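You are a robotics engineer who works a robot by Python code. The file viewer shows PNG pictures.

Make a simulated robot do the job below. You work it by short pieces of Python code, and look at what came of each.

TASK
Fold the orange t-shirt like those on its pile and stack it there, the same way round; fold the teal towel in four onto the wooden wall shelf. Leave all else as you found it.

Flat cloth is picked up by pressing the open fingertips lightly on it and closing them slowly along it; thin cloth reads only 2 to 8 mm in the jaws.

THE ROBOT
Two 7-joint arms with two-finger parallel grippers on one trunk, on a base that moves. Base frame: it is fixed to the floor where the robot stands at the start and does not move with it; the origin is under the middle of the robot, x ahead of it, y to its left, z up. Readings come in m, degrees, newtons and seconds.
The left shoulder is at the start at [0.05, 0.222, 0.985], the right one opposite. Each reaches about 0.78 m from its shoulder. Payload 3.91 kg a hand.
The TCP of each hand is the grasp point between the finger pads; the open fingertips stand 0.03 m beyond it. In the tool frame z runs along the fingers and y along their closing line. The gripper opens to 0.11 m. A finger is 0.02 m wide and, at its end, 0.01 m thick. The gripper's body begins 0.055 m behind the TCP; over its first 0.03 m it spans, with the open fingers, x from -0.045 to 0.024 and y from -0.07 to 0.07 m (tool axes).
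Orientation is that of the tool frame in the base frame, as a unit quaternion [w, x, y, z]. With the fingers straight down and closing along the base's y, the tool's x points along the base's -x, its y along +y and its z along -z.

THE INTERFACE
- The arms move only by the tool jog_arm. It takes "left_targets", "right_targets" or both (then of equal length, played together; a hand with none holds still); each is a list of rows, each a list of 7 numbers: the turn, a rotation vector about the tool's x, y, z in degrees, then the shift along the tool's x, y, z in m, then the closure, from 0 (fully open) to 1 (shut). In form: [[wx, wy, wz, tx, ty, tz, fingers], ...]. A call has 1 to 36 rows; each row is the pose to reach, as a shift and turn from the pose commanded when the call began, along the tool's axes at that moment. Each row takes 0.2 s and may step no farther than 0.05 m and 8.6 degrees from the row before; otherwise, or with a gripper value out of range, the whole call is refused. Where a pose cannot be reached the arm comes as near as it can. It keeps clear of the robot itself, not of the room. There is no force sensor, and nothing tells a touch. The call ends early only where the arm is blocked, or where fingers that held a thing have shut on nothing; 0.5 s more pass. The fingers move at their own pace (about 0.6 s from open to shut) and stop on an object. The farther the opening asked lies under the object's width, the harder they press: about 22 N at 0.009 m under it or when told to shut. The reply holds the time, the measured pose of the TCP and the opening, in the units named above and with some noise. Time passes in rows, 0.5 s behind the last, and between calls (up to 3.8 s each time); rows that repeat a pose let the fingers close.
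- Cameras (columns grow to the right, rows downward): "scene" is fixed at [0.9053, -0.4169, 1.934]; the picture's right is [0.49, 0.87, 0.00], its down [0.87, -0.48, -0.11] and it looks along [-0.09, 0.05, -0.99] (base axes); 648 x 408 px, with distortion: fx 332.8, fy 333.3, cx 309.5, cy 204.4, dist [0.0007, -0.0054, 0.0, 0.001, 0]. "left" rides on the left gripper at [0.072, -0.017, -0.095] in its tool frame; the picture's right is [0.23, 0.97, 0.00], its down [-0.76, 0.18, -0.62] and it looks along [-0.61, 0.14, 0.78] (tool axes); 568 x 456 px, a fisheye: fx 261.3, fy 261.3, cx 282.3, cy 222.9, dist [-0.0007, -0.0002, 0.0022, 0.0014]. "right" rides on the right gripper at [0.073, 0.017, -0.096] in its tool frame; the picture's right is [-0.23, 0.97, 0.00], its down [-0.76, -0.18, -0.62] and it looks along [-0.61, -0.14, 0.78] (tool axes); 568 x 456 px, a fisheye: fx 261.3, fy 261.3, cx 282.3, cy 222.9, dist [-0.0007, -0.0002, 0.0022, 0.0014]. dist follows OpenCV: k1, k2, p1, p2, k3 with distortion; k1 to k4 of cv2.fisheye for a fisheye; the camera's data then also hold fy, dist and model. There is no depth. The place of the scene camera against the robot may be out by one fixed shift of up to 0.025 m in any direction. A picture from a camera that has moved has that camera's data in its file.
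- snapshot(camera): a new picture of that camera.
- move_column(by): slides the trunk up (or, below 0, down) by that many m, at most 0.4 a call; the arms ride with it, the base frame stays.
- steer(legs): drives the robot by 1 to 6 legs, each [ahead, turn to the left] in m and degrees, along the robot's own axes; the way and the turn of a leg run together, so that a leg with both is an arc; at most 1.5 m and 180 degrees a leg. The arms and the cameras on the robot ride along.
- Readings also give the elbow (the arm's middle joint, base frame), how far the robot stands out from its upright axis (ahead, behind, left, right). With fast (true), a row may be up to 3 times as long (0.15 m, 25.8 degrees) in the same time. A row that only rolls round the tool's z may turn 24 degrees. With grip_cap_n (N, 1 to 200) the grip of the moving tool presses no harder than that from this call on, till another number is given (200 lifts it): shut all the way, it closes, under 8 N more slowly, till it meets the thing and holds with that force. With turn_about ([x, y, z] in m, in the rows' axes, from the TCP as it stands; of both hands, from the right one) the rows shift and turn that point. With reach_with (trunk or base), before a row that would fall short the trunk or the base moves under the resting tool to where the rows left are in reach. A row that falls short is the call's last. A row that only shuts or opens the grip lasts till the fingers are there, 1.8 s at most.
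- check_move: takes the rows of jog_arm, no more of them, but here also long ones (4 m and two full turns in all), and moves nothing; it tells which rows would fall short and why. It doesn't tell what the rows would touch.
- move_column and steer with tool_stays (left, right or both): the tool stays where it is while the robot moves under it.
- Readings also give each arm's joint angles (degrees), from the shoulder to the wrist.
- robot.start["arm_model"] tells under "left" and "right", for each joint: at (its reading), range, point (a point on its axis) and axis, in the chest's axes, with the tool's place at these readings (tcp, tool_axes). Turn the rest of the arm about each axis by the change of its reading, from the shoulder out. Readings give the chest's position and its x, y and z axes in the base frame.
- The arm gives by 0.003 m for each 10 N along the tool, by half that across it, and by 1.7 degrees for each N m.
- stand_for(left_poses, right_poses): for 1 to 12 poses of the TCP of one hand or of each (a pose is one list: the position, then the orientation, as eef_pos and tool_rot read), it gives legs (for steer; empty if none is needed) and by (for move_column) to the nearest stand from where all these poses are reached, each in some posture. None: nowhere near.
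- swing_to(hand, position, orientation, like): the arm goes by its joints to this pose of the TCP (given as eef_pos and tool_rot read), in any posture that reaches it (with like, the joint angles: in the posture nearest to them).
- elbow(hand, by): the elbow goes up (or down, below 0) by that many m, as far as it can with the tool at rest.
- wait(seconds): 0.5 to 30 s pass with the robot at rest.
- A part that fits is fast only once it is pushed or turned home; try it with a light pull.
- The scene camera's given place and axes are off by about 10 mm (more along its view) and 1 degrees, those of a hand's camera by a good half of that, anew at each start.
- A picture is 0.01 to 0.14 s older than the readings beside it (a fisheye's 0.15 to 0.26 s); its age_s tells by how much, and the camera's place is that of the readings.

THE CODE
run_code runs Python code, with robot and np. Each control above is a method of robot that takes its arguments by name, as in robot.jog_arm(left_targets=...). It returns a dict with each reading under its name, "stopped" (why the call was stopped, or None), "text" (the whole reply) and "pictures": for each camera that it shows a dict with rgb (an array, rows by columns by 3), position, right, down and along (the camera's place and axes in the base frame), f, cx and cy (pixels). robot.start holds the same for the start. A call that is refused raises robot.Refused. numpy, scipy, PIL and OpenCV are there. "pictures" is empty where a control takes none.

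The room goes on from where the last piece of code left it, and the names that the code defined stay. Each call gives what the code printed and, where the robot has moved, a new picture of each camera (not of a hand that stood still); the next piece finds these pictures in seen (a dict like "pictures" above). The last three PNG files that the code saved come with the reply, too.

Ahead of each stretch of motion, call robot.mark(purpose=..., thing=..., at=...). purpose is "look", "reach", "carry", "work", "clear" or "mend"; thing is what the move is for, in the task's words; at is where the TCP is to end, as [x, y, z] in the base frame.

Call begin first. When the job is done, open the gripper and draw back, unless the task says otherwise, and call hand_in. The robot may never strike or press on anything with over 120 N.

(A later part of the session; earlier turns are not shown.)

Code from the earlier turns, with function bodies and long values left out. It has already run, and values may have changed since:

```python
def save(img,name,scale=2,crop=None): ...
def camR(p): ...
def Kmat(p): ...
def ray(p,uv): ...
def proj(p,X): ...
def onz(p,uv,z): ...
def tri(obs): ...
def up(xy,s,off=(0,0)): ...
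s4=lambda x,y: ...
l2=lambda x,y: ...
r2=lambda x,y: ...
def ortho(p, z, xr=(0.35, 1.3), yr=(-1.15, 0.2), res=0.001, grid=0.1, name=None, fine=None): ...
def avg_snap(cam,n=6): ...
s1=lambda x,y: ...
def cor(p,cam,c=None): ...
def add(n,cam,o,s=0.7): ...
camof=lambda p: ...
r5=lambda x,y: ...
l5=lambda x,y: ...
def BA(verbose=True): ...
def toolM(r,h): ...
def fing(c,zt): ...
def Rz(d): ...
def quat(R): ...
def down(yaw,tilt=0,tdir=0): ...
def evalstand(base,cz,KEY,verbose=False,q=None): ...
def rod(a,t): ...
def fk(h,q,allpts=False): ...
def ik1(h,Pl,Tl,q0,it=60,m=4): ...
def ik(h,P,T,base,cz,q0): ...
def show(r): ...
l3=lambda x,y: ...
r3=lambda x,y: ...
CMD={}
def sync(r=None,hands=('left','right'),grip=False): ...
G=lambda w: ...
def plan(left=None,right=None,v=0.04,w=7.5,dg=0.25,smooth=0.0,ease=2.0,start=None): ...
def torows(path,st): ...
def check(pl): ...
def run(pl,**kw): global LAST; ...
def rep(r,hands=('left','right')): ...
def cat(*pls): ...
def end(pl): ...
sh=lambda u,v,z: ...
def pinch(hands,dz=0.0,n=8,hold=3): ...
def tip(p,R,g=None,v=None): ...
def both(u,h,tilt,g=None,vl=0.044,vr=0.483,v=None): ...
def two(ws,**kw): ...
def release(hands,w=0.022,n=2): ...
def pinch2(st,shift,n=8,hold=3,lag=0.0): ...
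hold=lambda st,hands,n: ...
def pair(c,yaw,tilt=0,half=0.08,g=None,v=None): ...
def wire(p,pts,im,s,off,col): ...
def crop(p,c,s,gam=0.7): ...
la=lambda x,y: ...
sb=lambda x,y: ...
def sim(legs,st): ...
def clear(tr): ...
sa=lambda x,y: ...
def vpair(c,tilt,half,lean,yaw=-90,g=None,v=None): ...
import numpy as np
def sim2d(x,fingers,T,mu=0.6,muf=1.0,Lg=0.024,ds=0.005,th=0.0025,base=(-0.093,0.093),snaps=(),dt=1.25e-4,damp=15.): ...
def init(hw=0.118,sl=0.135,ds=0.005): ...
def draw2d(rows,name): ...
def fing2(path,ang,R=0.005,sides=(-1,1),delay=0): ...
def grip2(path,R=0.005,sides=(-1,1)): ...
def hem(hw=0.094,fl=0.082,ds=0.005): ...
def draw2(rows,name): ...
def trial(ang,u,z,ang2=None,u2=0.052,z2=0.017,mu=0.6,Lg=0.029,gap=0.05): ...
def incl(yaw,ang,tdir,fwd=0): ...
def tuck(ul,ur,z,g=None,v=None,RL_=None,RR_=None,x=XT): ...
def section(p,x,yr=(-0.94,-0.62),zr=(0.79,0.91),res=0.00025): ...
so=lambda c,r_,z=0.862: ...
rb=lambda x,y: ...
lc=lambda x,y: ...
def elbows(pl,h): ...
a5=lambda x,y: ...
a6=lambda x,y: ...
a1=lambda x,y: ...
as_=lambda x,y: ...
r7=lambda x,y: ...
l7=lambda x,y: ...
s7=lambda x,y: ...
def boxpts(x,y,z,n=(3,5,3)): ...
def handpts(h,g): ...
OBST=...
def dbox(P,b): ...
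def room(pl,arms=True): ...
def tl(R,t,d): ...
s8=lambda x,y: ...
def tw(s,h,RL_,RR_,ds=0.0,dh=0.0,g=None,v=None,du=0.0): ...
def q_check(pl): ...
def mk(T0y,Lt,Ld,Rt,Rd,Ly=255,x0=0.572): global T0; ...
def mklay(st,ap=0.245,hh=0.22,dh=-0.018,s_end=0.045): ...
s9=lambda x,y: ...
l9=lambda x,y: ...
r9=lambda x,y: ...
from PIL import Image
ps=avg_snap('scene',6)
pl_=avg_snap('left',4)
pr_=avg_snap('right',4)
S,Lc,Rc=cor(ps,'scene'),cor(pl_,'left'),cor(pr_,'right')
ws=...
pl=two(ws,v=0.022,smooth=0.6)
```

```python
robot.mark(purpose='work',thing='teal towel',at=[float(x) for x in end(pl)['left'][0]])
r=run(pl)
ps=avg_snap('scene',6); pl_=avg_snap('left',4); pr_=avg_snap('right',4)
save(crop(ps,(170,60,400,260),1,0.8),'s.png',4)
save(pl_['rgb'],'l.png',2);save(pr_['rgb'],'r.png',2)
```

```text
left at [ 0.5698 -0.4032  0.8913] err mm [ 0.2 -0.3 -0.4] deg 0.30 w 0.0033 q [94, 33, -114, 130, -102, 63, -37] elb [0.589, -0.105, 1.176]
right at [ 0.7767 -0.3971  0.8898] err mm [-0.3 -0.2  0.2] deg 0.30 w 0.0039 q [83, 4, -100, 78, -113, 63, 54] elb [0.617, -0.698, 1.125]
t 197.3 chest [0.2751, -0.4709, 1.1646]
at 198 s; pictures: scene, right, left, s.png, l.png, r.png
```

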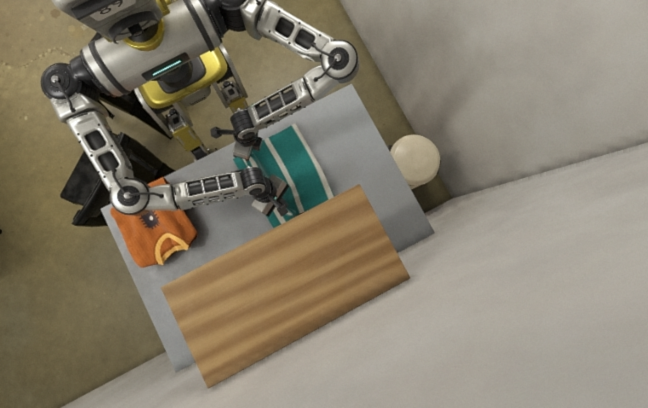

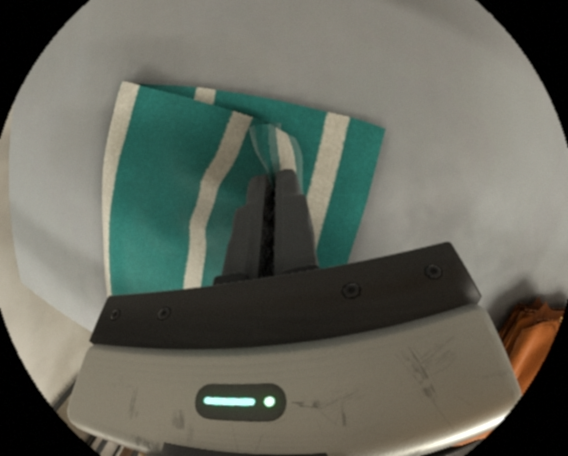

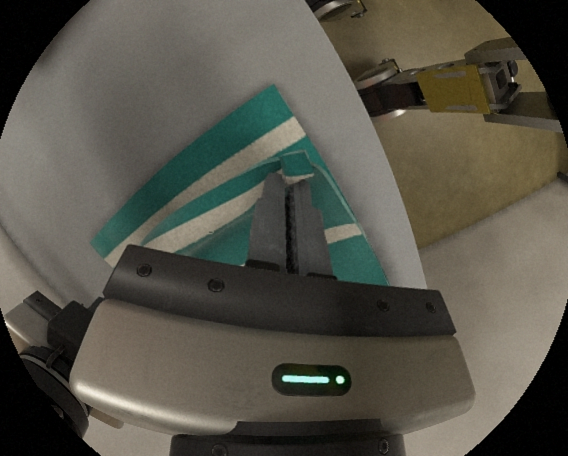

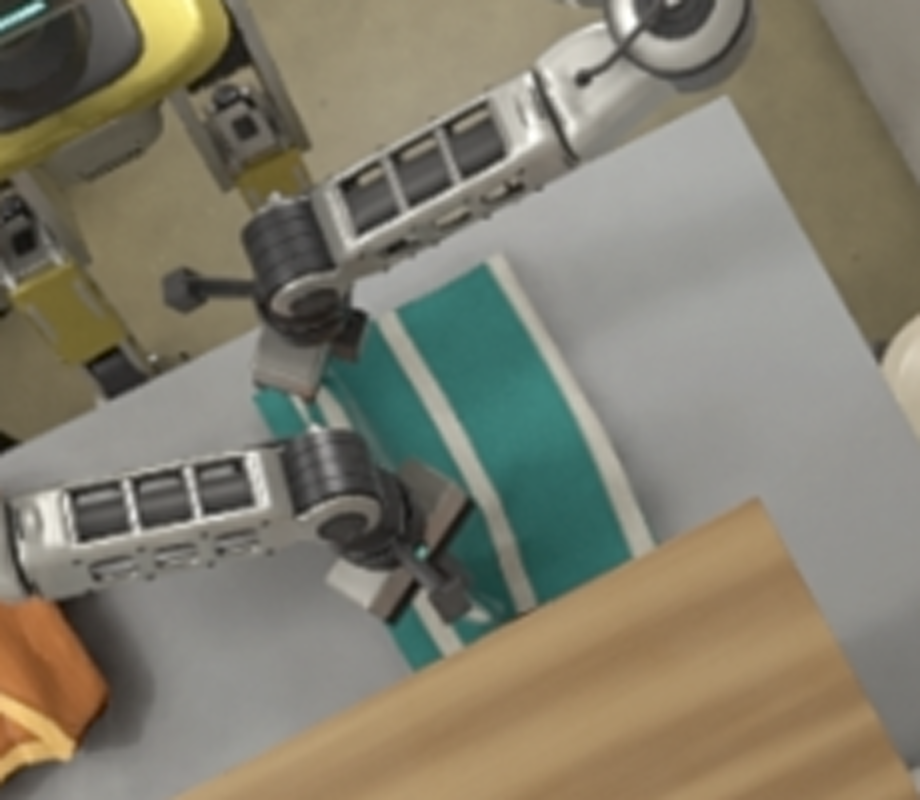

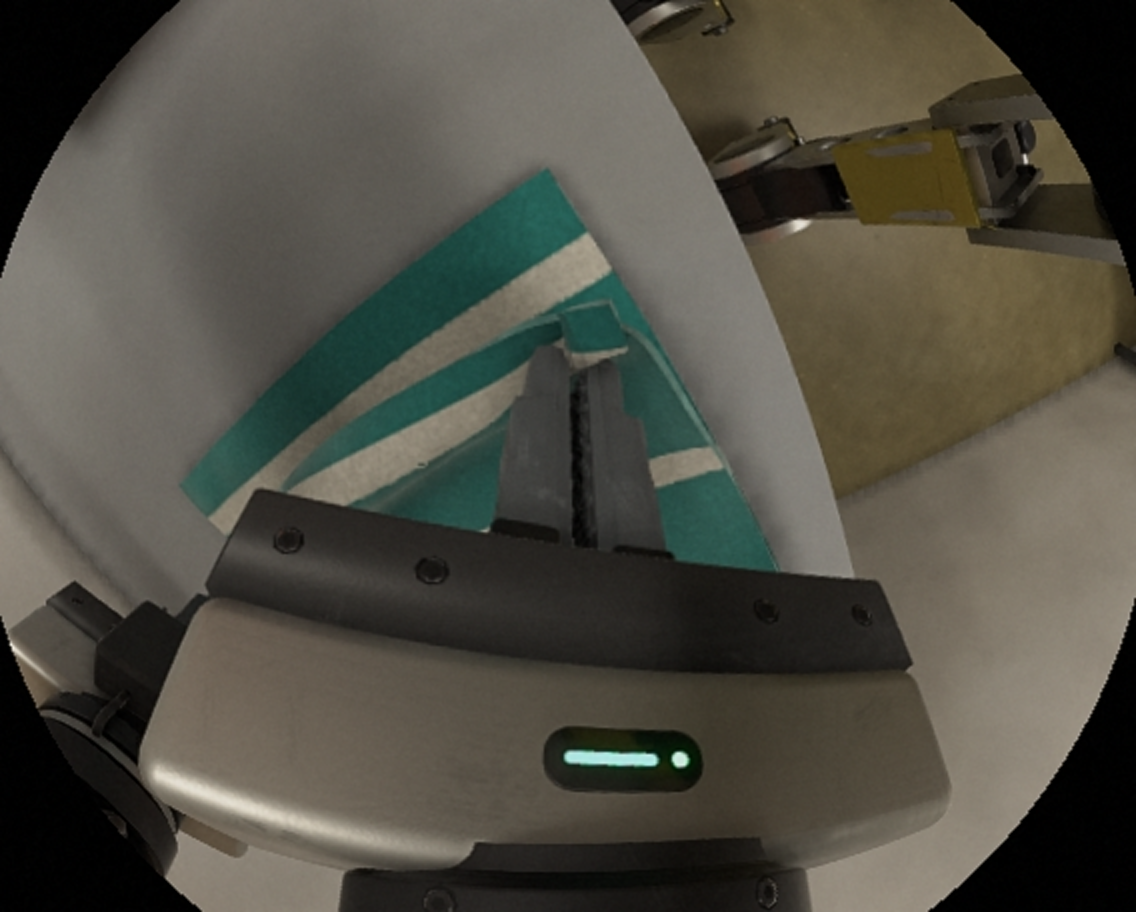

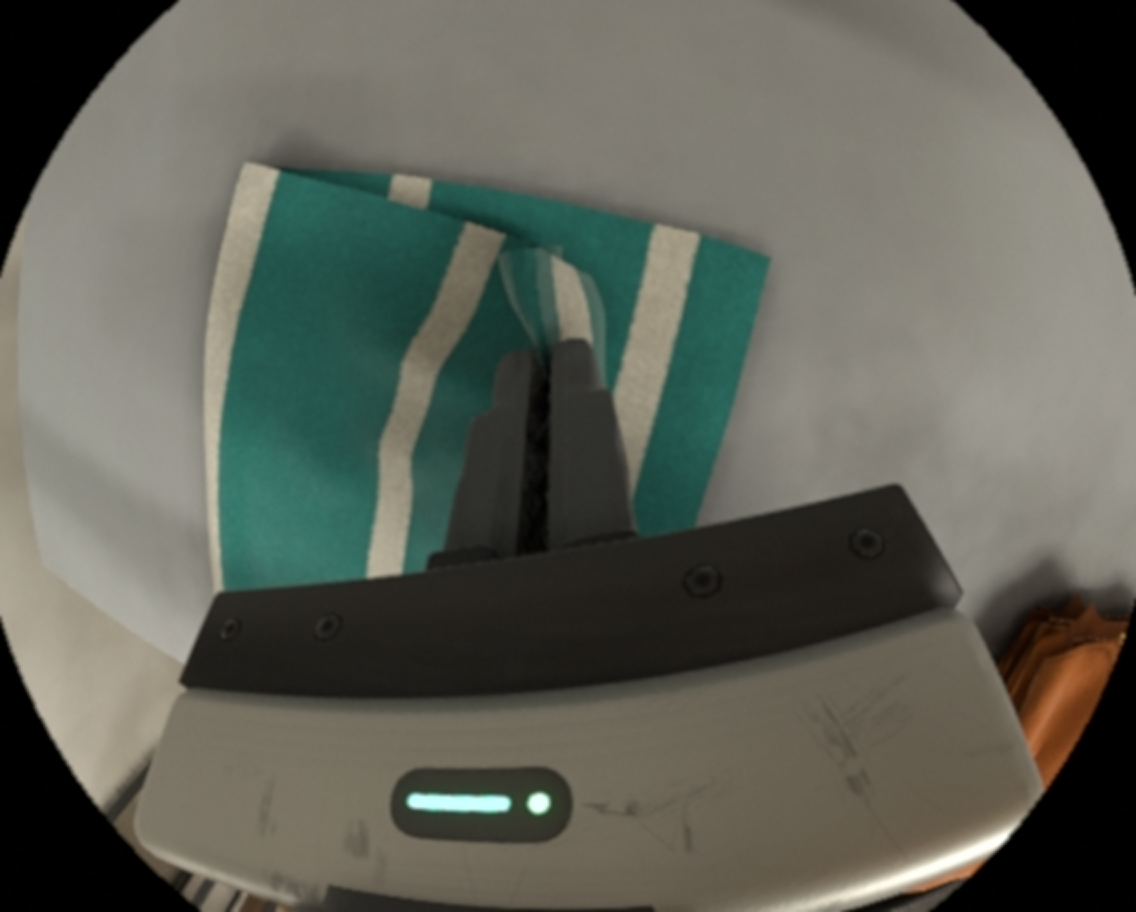

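```python
ps=avg_snap('scene',8); pl_=avg_snap('left',8); pr_=avg_snap('right',6)
S,Lc,Rc=cor(ps,'scene'),cor(pl_,'left'),cor(pr_,'right')
save(crop(pr_,(200,80,360,220),1,0.7),'r.png',7)
save(crop(pl_,(110,110,390,290),1,0.6),'l.png',5)
save(crop(ps,(225,135,310,235),1,0.6),'s.png',9)
for n,uv in dict(farcorner=(770,257),s5a=(700,233),s5b=(656,224),s4a=(432,179),s4b=(392,174),fold=(245,163),s2a=(467,222),s2b=(506,235)).items():
    print(n,onz(Rc,up(uv,2),0.802),onz(Rc,up(uv,2),0.815))
for n,uv in dict(nearcorner=(548,168),s5a=(588,232),s5b=(612,270),s2a=(714,446),s2b=(724,468)).items():
    print(n,onz(Lc,up(uv,2),0.802),onz(Lc,up(uv,2),0.812))
for n,uv in dict(foldnear=(502,254),foldmid=(590,405),foldfar=(655,545)).items():
    print(n,onz(S,up(uv,4,(170,60)),0.808))
```

```text
farcorner [ 0.8468 -0.4579  0.802 ] [ 0.8446 -0.4545  0.815 ]
s5a [ 0.8473 -0.4284  0.802 ] [ 0.8451 -0.4268  0.815 ]
s5b [ 0.8459 -0.4109  0.802 ] [ 0.8438 -0.4104  0.815 ]
s4a [ 0.8455 -0.3187  0.802 ] [ 0.8434 -0.324   0.815 ]
s4b [ 0.8455 -0.3001  0.802 ] [ 0.8434 -0.3066  0.815 ]
fold [ 0.8458 -0.2166  0.802 ] [ 0.8437 -0.2284  0.815 ]
s2a [ 0.83   -0.3381  0.802 ] [ 0.8289 -0.3422  0.815 ]
s2b [ 0.8278 -0.3551  0.802 ] [ 0.8268 -0.3581  0.815 ]
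nearcorner [ 0.5472 -0.4662  0.802 ] [ 0.5462 -0.4659  0.812 ]
s5a [ 0.5478 -0.4371  0.802 ] [ 0.5467 -0.4381  0.812 ]
s5b [ 0.5478 -0.4193  0.802 ] [ 0.5467 -0.4213  0.812 ]
s2a [ 0.5473 -0.3264  0.802 ] [ 0.5462 -0.3329  0.812 ]
s2b [ 0.5479 -0.3127  0.802 ] [ 0.5468 -0.3199  0.812 ]
foldnear [ 0.5453 -0.217   0.808 ]
foldmid [ 0.6988 -0.2172  0.808 ]
foldfar [ 0.831  -0.2296  0.808 ]
at 198 s; pictures: r.png, l.png, s.png
```

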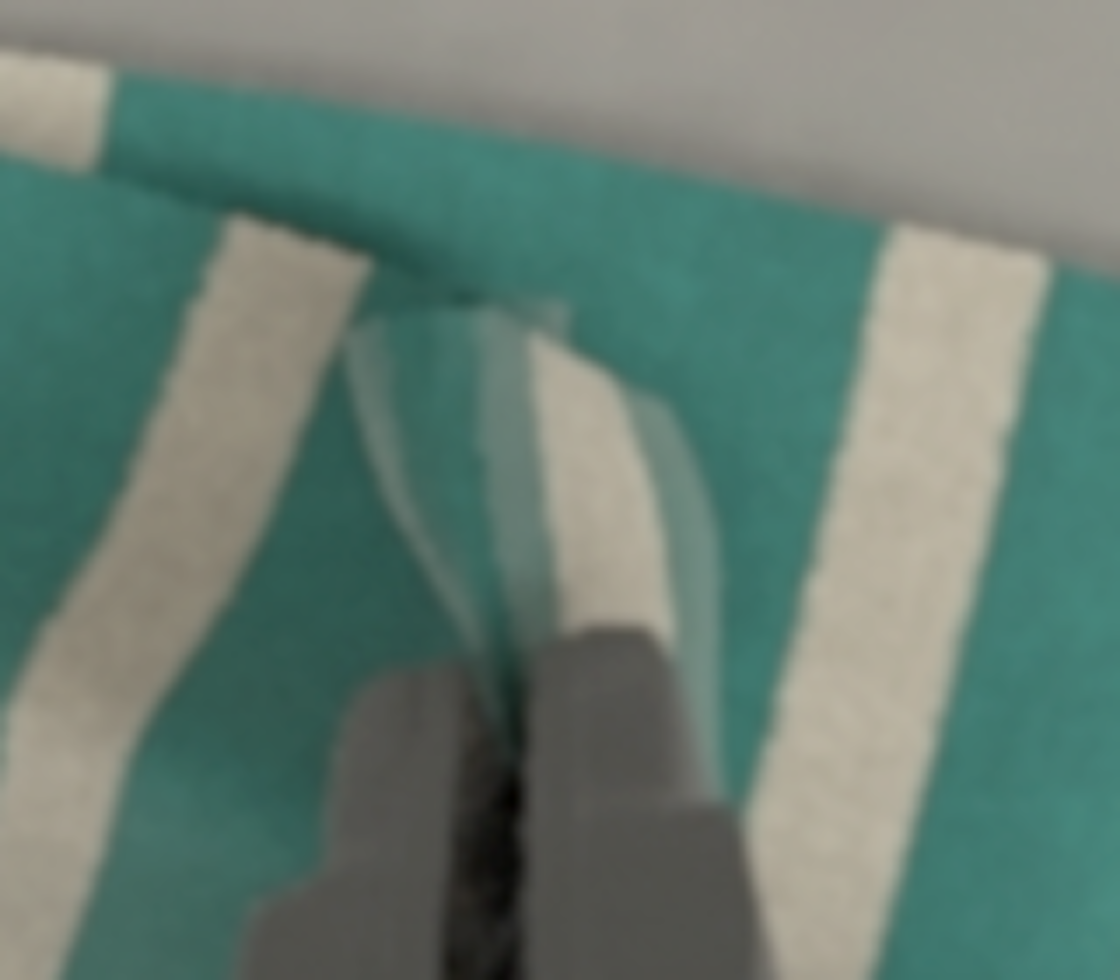

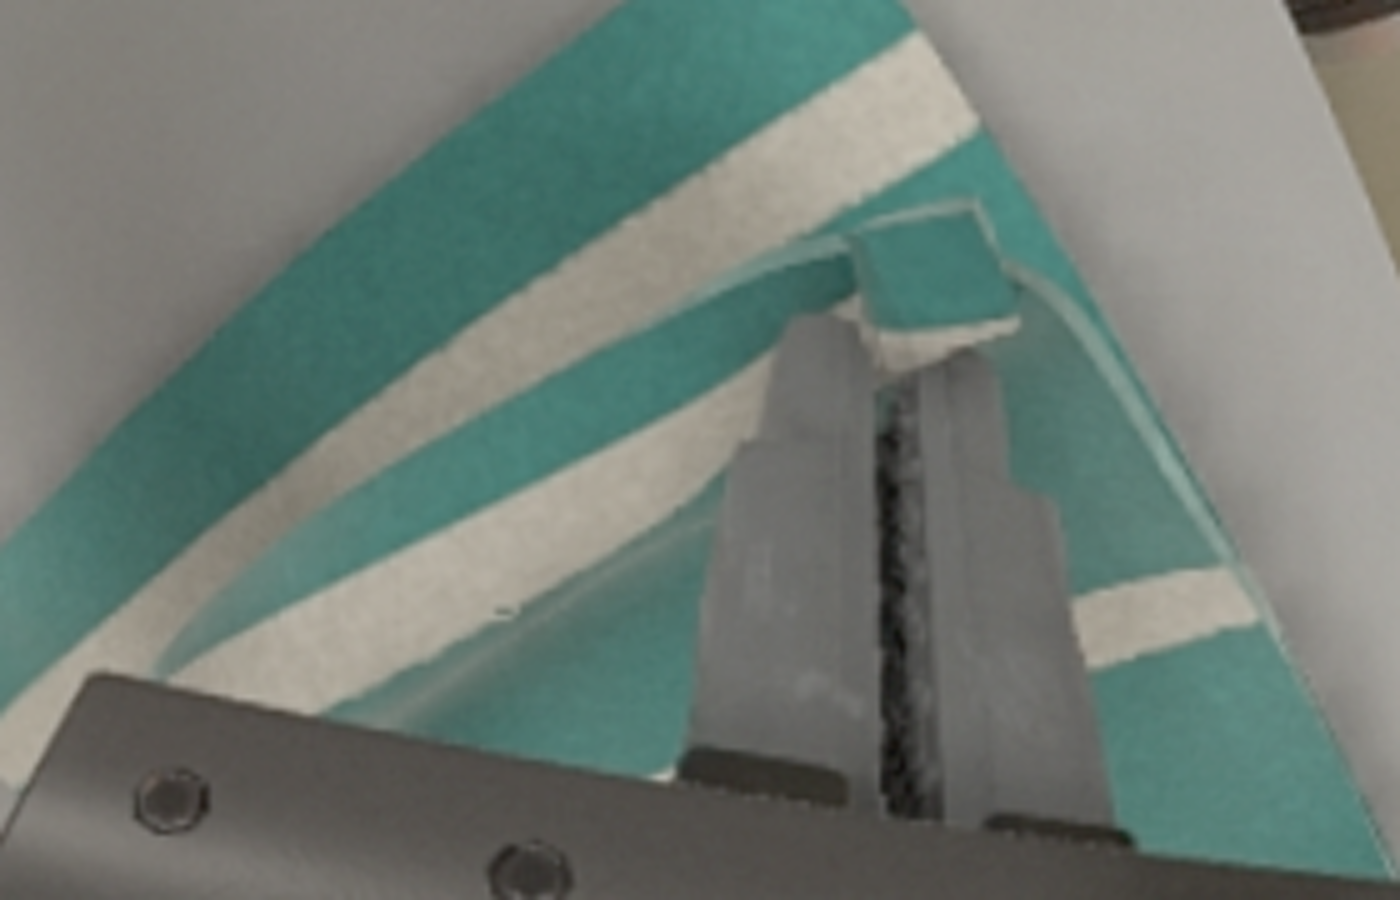

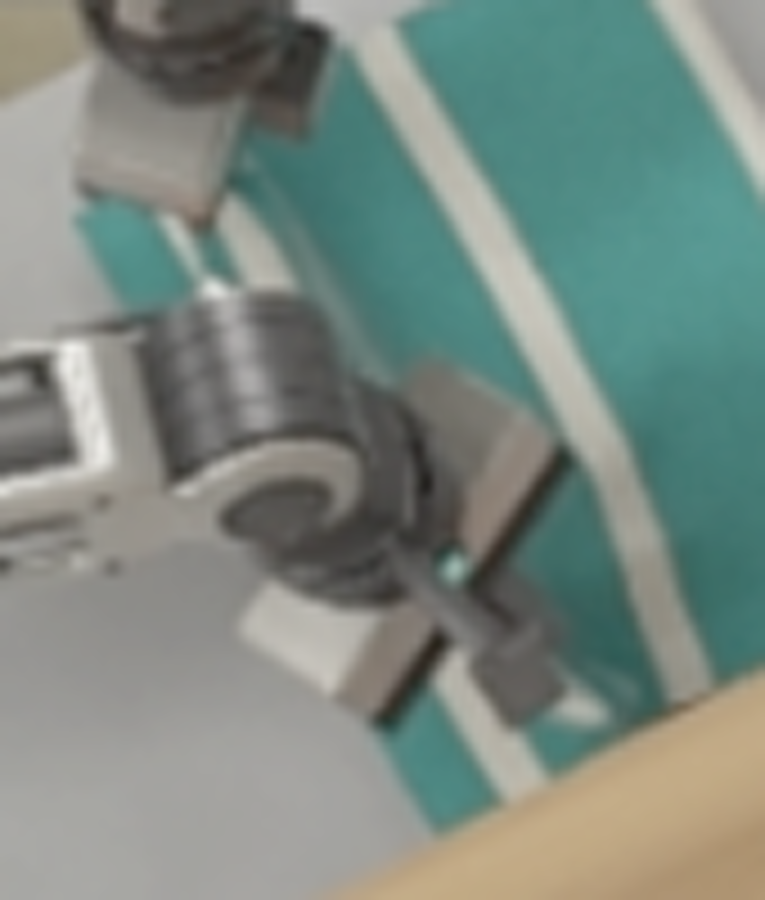

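```python
print('stripe1 far end',tri([(S,up((600,718),9,(225,135))),(Rc,up((575,358),7,(200,80)))]))
print('ridge far end',tri([(S,up((635,697),9,(225,135))),(Rc,up((400,320),7,(200,80)))]))
a=ortho(S,0.808,(0.5,0.9),(-0.5,-0.17),0.0005,0.05); b=ortho(Rc,0.808,(0.5,0.9),(-0.5,-0.17),0.0005,0.05)
Image.fromarray(np.hstack([a,b])).save('o.png')
for yaw,tilt,td in [(20,39,28),(20,39,45),(15,42,45),(10,42,55),(20,45,40),(10,45,45)]:
    for sr in (0.285,0.30):
        ws=[tw(0.15,0.135,down(226,10,-90),down((yaw+27)/2,(tilt+23)/2,(td+28)/2),ds=0.035,dh=-0.009),tw(0.25,0.205,down(230,10,-90),down(yaw,tilt,td),dh=-0.022,ds=sr-0.25)]
        pl=two(ws,v=0.03,smooth=0.5)
        r=robot.check_move(**{h+'_targets':torows(x,CMD[h]) for h,x in pl.items()})
        print(yaw,tilt,td,sr,r['text'][:160].replace('\n',' '))
    room({'right':pl['right']})
```

```text
stripe1 far end (array([ 0.8192, -0.3857,  0.8565]), [0.0006, 0.0006])
ridge far end (array([ 0.819 , -0.3709,  0.8568]), [0.0006, 0.0006])
20 39 28 0.285 right hand would fall short: row 9, 10 (row 9: joint 2 at its end (1 is at the shoulder); short by 0.021 m and 2.0 degrees; no clear posture reaches the last po
20 39 28 0.3 right hand would fall short: row 8, 9, 10 (row 8: joint 2 at its end (1 is at the shoulder); short by 0.017 m and 1.0 degrees; no clear posture reaches the last
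right {'shelf': (0.048, 'cam', 9), 'wall': (0.25, 'cam', 0), 'shirt': (0.178, 'arm', 0), 'table': (0.126, 'body', 0)}
20 39 45 0.285 every row is in reach
20 39 45 0.3 right hand would fall short: row 9, 10 (row 9: joint 2 at its end (1 is at the shoulder); short by 0.01 m and 1.0 degrees; no clear posture reaches the last pos
right {'shelf': (0.04, 'cam', 9), 'wall': (0.249, 'cam', 0), 'shirt': (0.178, 'arm', 0), 'table': (0.125, 'body', 0)}
15 42 45 0.285 every row is in reach
15 42 45 0.3 right hand would fall short: row 10 (row 10: joint 2 at its end (1 is at the shoulder); short by 0.005 m and 0.0 degrees; no clear posture reaches the last pose
right {'shelf': (0.046, 'cam', 9), 'wall': (0.249, 'cam', 0), 'shirt': (0.177, 'arm', 0), 'table': (0.125, 'body', 0)}
10 42 55 0.285 every row is in reach
10 42 55 0.3 every row is in reach
right {'shelf': (0.034, 'cam', 9), 'wall': (0.249, 'cam', 0), 'shirt': (0.177, 'arm', 0), 'table': (0.125, 'body', 0)}
20 45 40 0.285 every row is in reach
20 45 40 0.3 right hand would fall short: row 10 (row 10: joint 2 at its end (1 is at the shoulder); short by 0.003 m and 0.0 degrees; no clear posture reaches the last pose
right {'shelf': (0.05, 'cam', 9), 'wall': (0.25, 'cam', 0), 'shirt': (0.178, 'arm', 0), 'table': (0.125, 'body', 0)}
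10 45 45 0.285 every row is in reach
10 45 45 0.3 every row is in reach
right {'shelf': (0.051, 'cam', 9), 'wall': (0.25, 'cam', 0), 'shirt': (0.177, 'arm', 0), 'table': (0.125, 'body', 0)}
at 198 s; pictures: scene, o.png
```

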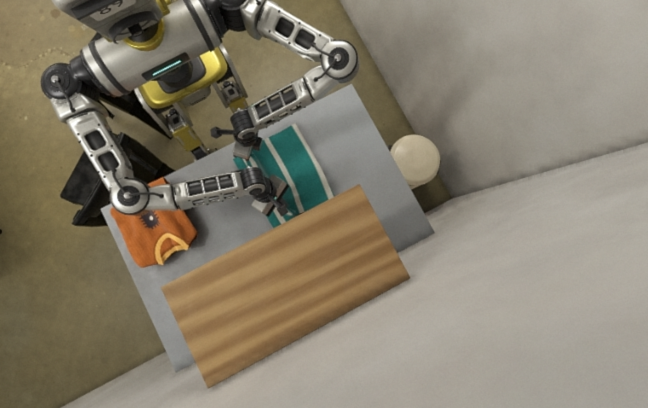

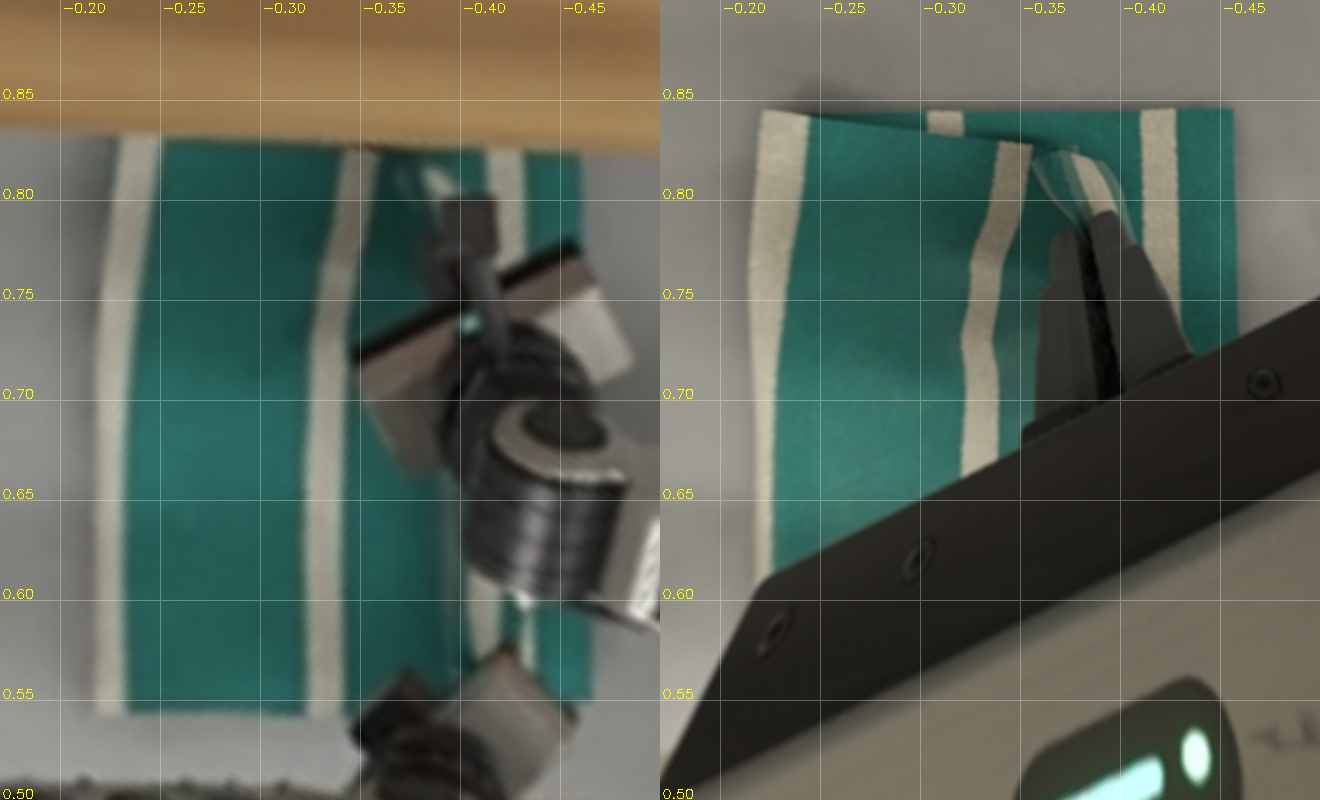

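```python
def tp(Lx,Ly_,Lh,RL_,Rx,Ry,Rh,RR_,g=None,v=None):
    return tip((Lx,Ly_,0.802+Lh),RL_,g,v),tip((Rx,Ry,0.802+Rh),RR_,g,v)
ws=[tp(0.572,-0.35,0.16,down(226,10,-90), 0.796,-0.333,0.148,down(18,32,32)),
    tp(0.573,-0.28,0.203,down(229,10,-90), 0.798,-0.255,0.19,down(12,41,41)),
    tp(0.573,-0.218,0.215,down(230,10,-90), 0.798,-0.192,0.195,down(10,45,45)),
    tp(0.573,-0.215,0.19,down(230,10,-90), 0.798,-0.192,0.17,down(10,45,45)),
    tp(0.573,-0.245,0.168,down(229,10,-90), 0.798,-0.222,0.15,down(11,41,42)),
    tp(0.573,-0.325,0.122,down(226,10,-90), 0.799,-0.297,0.112,down(15,31,22)),
    tp(0.573,-0.412,0.056,down(224,8,-90), 0.800,-0.384,0.056,down(18,27,-18))]
pl=two(ws,v=0.026,smooth=0.5)
check(pl);room(pl)
for a,b in zip(pl['left'],pl['right']):
    A_=a[0]+0.03*a[1][:,2];B_=b[0]+0.03*b[1][:,2];print(np.round(A_,3),np.round(B_,3),round(np.linalg.norm(A_-B_),3))
fin=two([tp(0.573,-0.430,0.012,down(224,8,-90), 0.800,-0.398,0.014,down(18,27,-20))],v=0.015,start=end(pl))
check(cat(pl,fin))
```

```text
check 23 rows: every row is in reach
left {'shelf': (0.198, 'body', 8), 'wall': (0.433, 'body', 21), 'shirt': (0.209, 'cam', 22), 'table': (0.13, 'body', 22)}
right {'shelf': (0.039, 'cam', 8), 'wall': (0.249, 'cam', 0), 'shirt': (0.178, 'arm', 0), 'table': (0.096, 'body', 22)}
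[ 0.57  -0.404  0.867] [ 0.788 -0.388  0.867] 0.219
[ 0.57  -0.395  0.883] [ 0.789 -0.379  0.88 ] 0.22
[ 0.571 -0.383  0.905] [ 0.791 -0.366  0.9  ] 0.221
[ 0.571 -0.37   0.927] [ 0.793 -0.354  0.919] 0.223
[ 0.572 -0.358  0.948] [ 0.795 -0.341  0.938] 0.224
[ 0.572 -0.341  0.966] [ 0.796 -0.323  0.954] 0.225
[ 0.572 -0.321  0.98 ] [ 0.797 -0.301  0.967] 0.226
[ 0.573 -0.3    0.993] [ 0.797 -0.277  0.98 ] 0.226
[ 0.573 -0.278  1.004] [ 0.798 -0.253  0.99 ] 0.227
[ 0.573 -0.254  1.01 ] [ 0.798 -0.228  0.994] 0.227
[ 0.573 -0.23   1.013] [ 0.798 -0.205  0.995] 0.227
[ 0.573 -0.218  1.003] [ 0.798 -0.194  0.983] 0.227
[ 0.573 -0.227  0.984] [ 0.798 -0.204  0.965] 0.227
[ 0.573 -0.247  0.97 ] [ 0.798 -0.223  0.952] 0.227
[ 0.573 -0.268  0.957] [ 0.798 -0.244  0.941] 0.227
[ 0.573 -0.29   0.944] [ 0.799 -0.264  0.93 ] 0.227
[ 0.573 -0.312  0.931] [ 0.799 -0.285  0.92 ] 0.228
[ 0.573 -0.333  0.918] [ 0.799 -0.305  0.908] 0.228
[ 0.573 -0.353  0.903] [ 0.799 -0.325  0.896] 0.228
[ 0.573 -0.373  0.888] [ 0.8   -0.345  0.883] 0.228
[ 0.573 -0.393  0.873] [ 0.8   -0.365  0.87 ] 0.229
[ 0.573 -0.407  0.862] [ 0.8   -0.379  0.861] 0.229
[ 0.573 -0.412  0.858] [ 0.8   -0.384  0.858] 0.229
check 29 rows: every row is in reach
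at 198 s; pictures: scene
```

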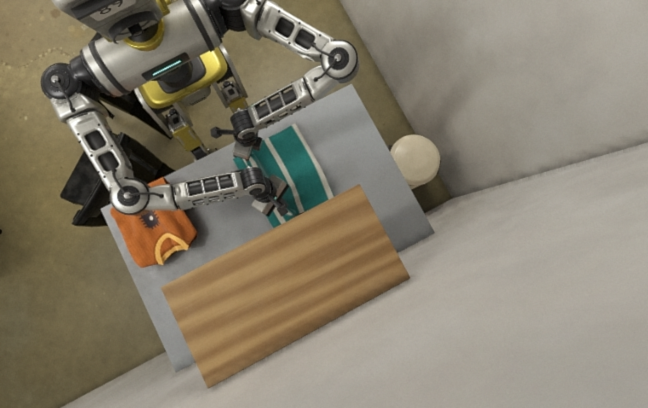

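```python
robot.mark(purpose='mend',thing='teal towel',at=[float(x) for x in end(pl)['left'][0]])
r=run(pl)
ps=avg_snap('scene',8); pl_=avg_snap('left',6); pr_=avg_snap('right',4)
S,Lc,Rc=cor(ps,'scene'),cor(pl_,'left'),cor(pr_,'right')
a=ortho(S,0.808,(0.5,0.9),(-0.5,-0.17),0.0005,0.05); b=ortho(Rc,0.808,(0.5,0.9),(-0.5,-0.17),0.0005,0.05)
Image.fromarray(np.hstack([a,b])).save('o.png')
save(pl_['rgb'],'l.png',2);save(pr_['rgb'],'r.png',2)
```

```text
left at [ 0.5732 -0.4076  0.8879] err mm [0.2 0.2 0.2] deg 0.20 w 0.0033 q [93, 33, -113, 128, -102, 64, -38] elb [0.591, -0.108, 1.169]
right at [ 0.7874 -0.3799  0.8849] err mm [ 0.4 -0.1  0.2] deg 0.22 w 0.0039 q [84, -12, -105, 62, -116, 77, 62] elb [0.608, -0.615, 1.128]
t 202.6 chest [0.275, -0.4708, 1.1614]
at 203 s; pictures: scene, right, left, o.png, l.png, r.png
```

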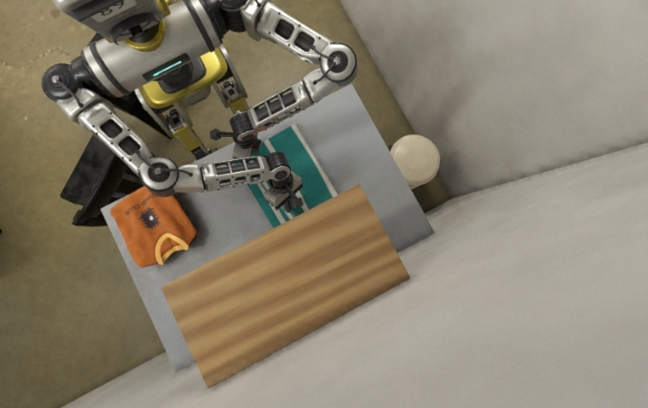

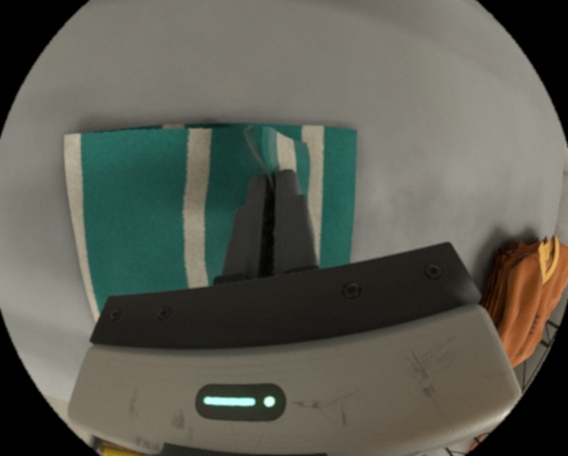

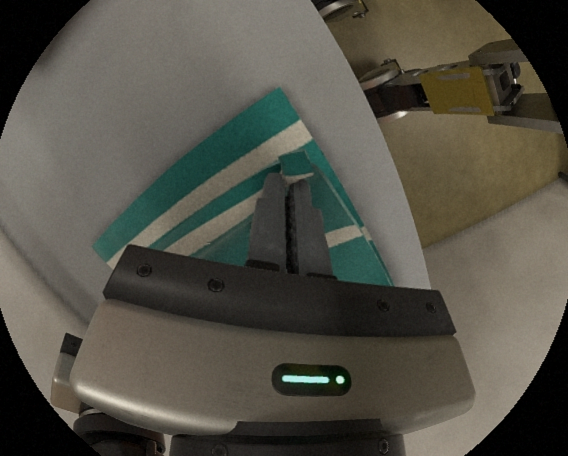

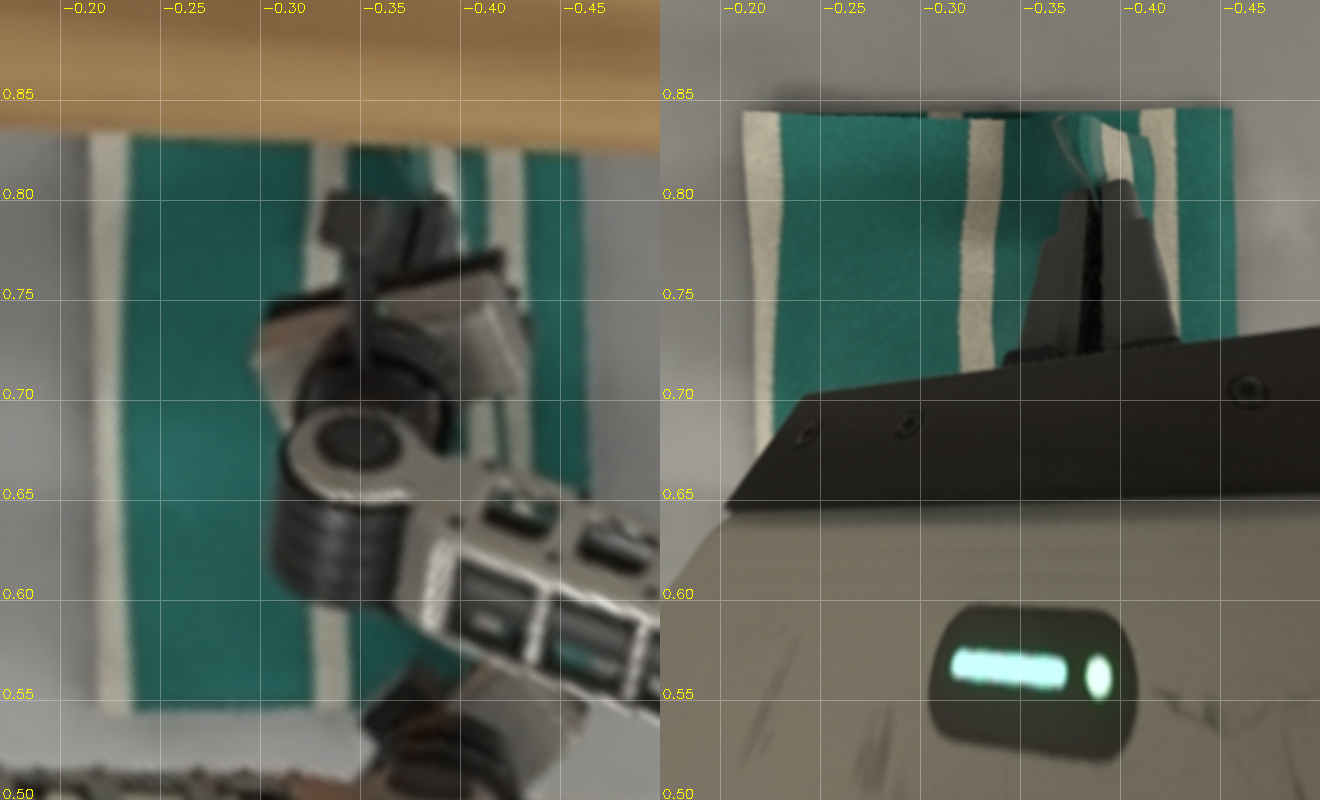

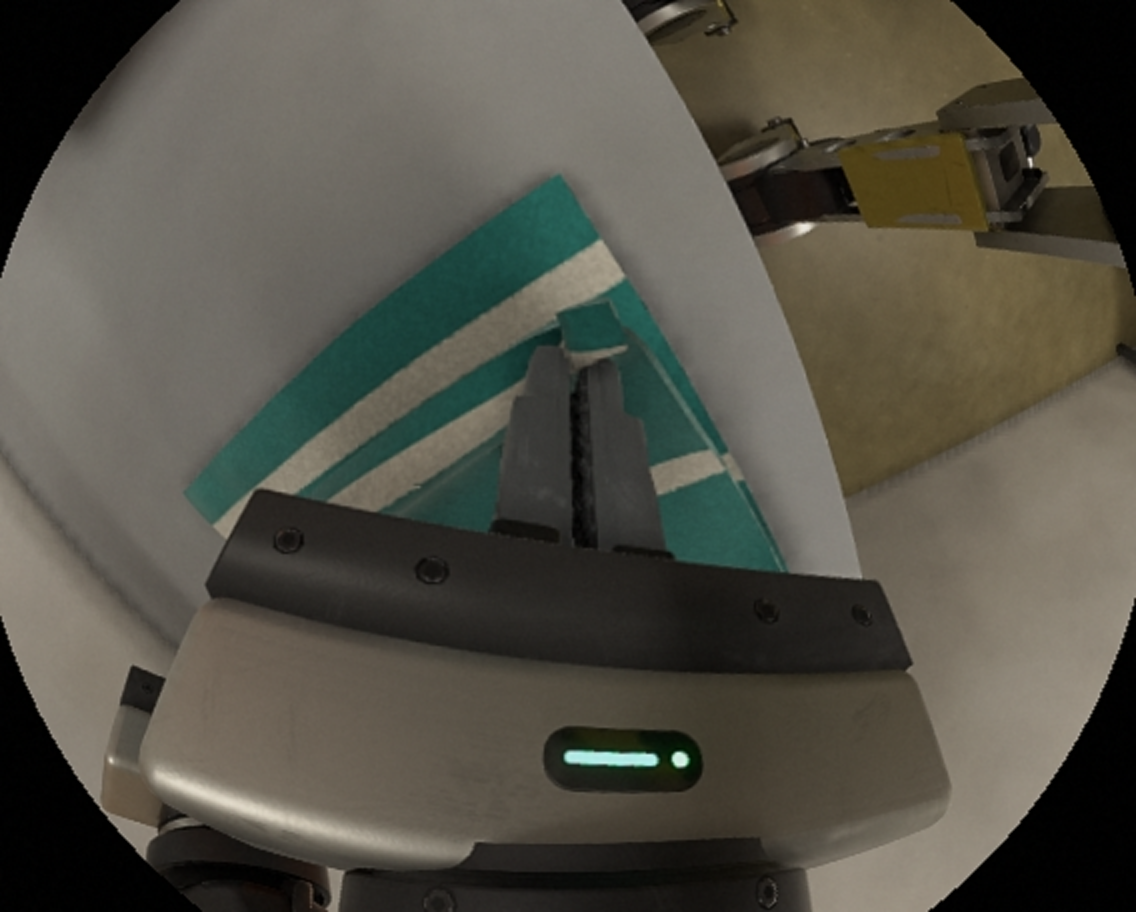

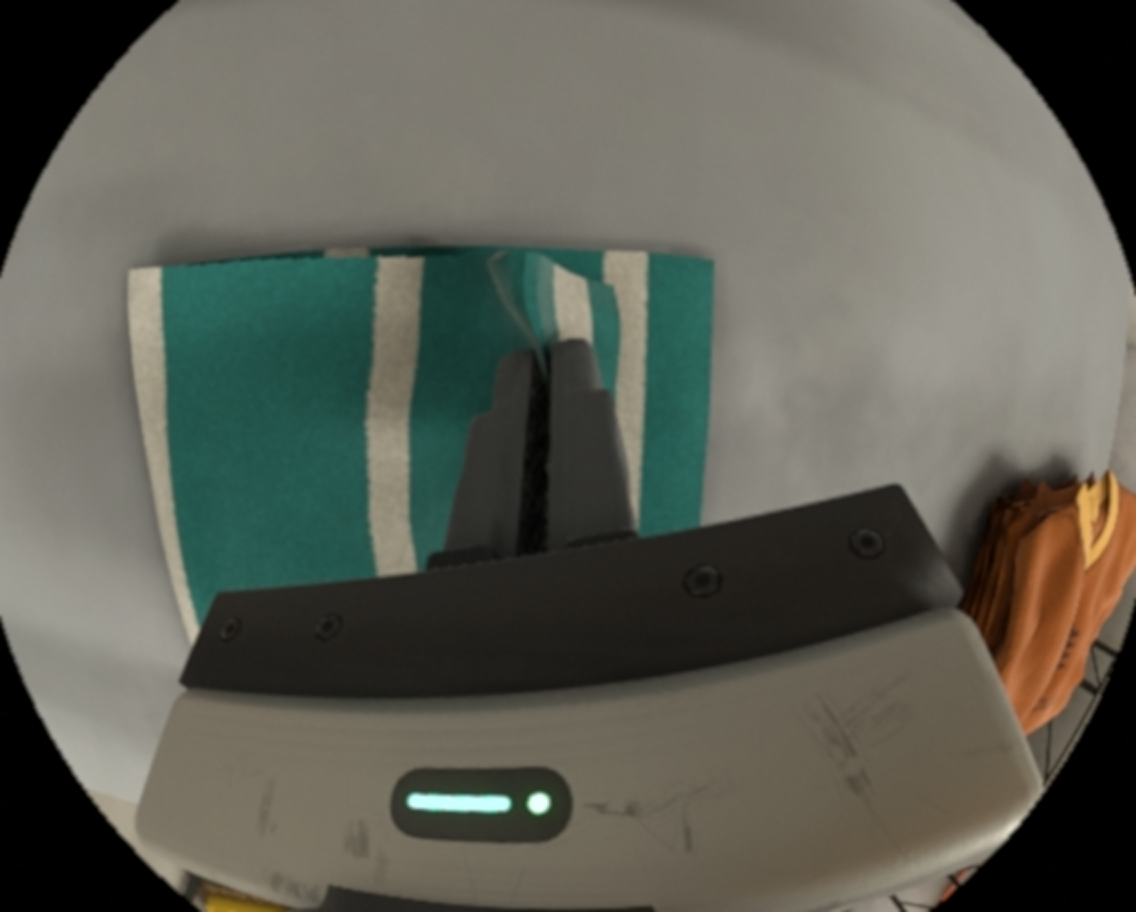

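```python
fin=two([tp(0.572,-0.425,0.034,down(224,8,-90), 0.801,-0.399,0.036,down(18,27,-22)),
         tp(0.571,-0.431,0.012,down(224,8,-90), 0.802,-0.402,0.016,down(18,27,-22))],v=0.014,smooth=0.3,ease=1.5)
check(fin);room(fin)
robot.mark(purpose='work',thing='teal towel',at=[float(x) for x in end(fin)['left'][0]])
r=run(fin)
pl_=avg_snap('left',4); pr_=avg_snap('right',4)
save(pl_['rgb'],'l.png',2);save(pr_['rgb'],'r.png',2)
```

```text
check 5 rows: every row is in reach
left {'shelf': (0.212, 'arm', 4), 'wall': (0.433, 'body', 0), 'shirt': (0.173, 'cam', 4), 'table': (0.086, 'body', 4)}
right {'shelf': (0.118, 'cam', 0), 'wall': (0.246, 'cam', 4), 'shirt': (0.175, 'arm', 4), 'table': (0.055, 'body', 4)}
left at [ 0.572  -0.4268  0.8434] err mm [ 1.   0.  -0.3] deg 0.30 w 0.0033 q [87, 27, -115, 123, -110, 61, -35] elb [0.602, -0.133, 1.138]
right at [ 0.7894 -0.3969  0.8453] err mm [ 0.  -0.   0.6] deg 0.34 w 0.0039 q [80, -12, -108, 59, -118, 75, 62] elb [0.605, -0.618, 1.108]
t 204.2 chest [0.275, -0.4708, 1.1614]
at 204 s; pictures: scene, right, left, l.png, r.png
```

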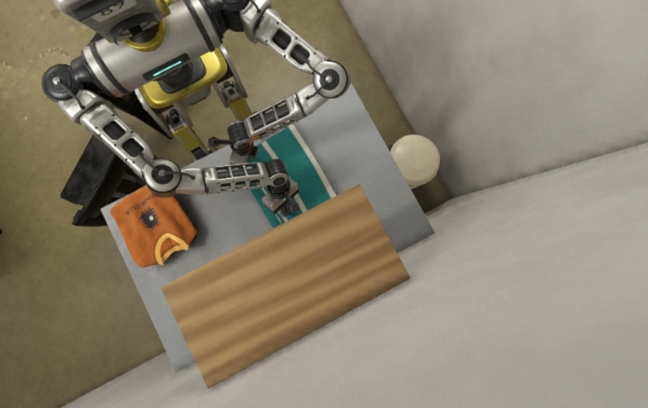

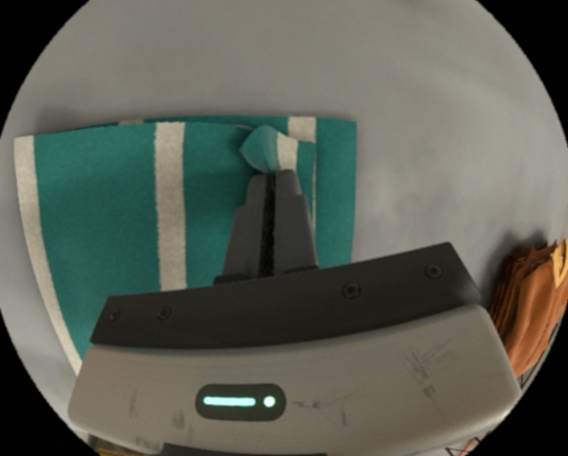

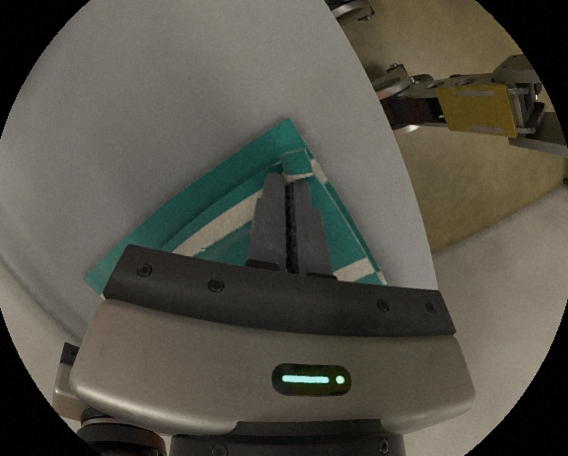

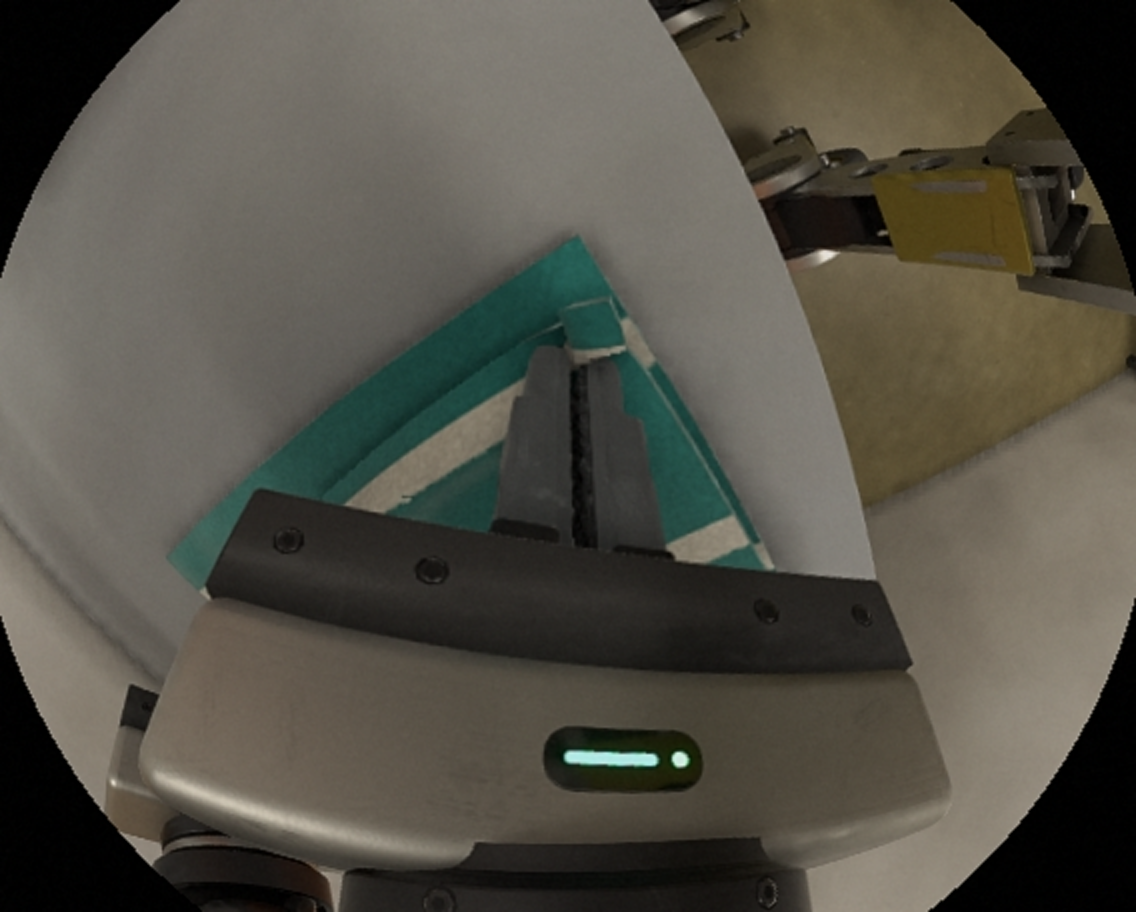

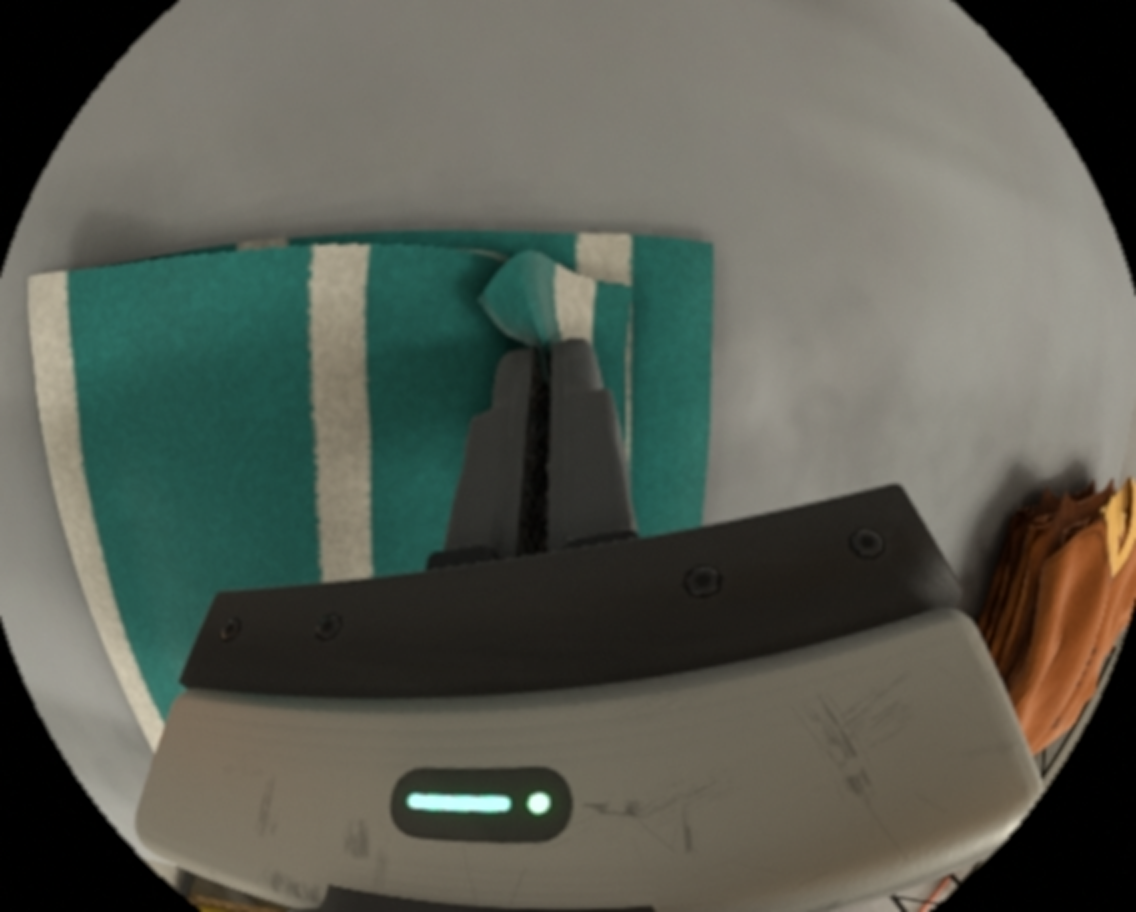

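```python
fin=two([tp(0.570,-0.441,0.014,down(224,8,-90), 0.804,-0.418,0.018,down(16,27,-22))],v=0.008,ease=1.0)
st=end(fin)
op={h:[(st[h][0],st[h][1],G(0.032))]*3 for h in st}
st2=end(op)
RL2=down(270,0,0); RR2=down(90,0,0)
XM=0.697
ws=[((st2['left'][0]-0.04*st2['left'][1][:,2],None,G(0.04)),(st2['right'][0]-0.04*st2['right'][1][:,2],None,G(0.04))),
    tp(0.61,-0.32,0.085,down(245,5,-90), 0.76,-0.44,0.085,down(50,14,0),g=G(0.05)),
    tp(XM,-0.245,0.07,RL2, XM,-0.44,0.07,RR2,g=G(0.06))]
go=two(ws,v=0.035,w=8,smooth=0.7,start=st2)
check(cat(fin,op,go));room(go)
for yl,yr in [(270,90)]:
    d=two([tp(XM,-0.245,0.0,RL2, XM,-0.44,0.0,RR2)],start=end(go)); check(cat(go,d))
print(OBST)
```

```text
check 20 rows: every row is in reach
left {'shelf': (0.118, 'arm', 12), 'wall': (0.323, 'body', 12), 'shirt': (0.169, 'cam', 0), 'table': (0.096, 'body', 0)}
right {'shelf': (0.1, 'arm', 6), 'wall': (0.246, 'cam', 0), 'shirt': (0.175, 'arm', 0), 'table': (0.064, 'body', 0)}
check 17 rows: every row is in reach
{'shelf': {'c': array([ 0.9725, -0.4705,  1.167 ]), 'h': array([0.12 , 0.25 , 0.014]), 'a': -2.4}, 'wall': {'c': array([ 1.193, -0.47 ,  1.   ]), 'h': array([0.1, 2. , 1. ]), 'a': -2.0}, 'shirt': {'c': array([ 0.625, -0.78 ,  0.84 ]), 'h': array([0.128, 0.108, 0.04 ]), 'a': 0}, 'table': {'c': array([ 0.793, -0.462,  0.785]), 'h': array([0.3  , 0.485, 0.015]), 'a': -2.1}}
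at 204 s; pictures: scene
```

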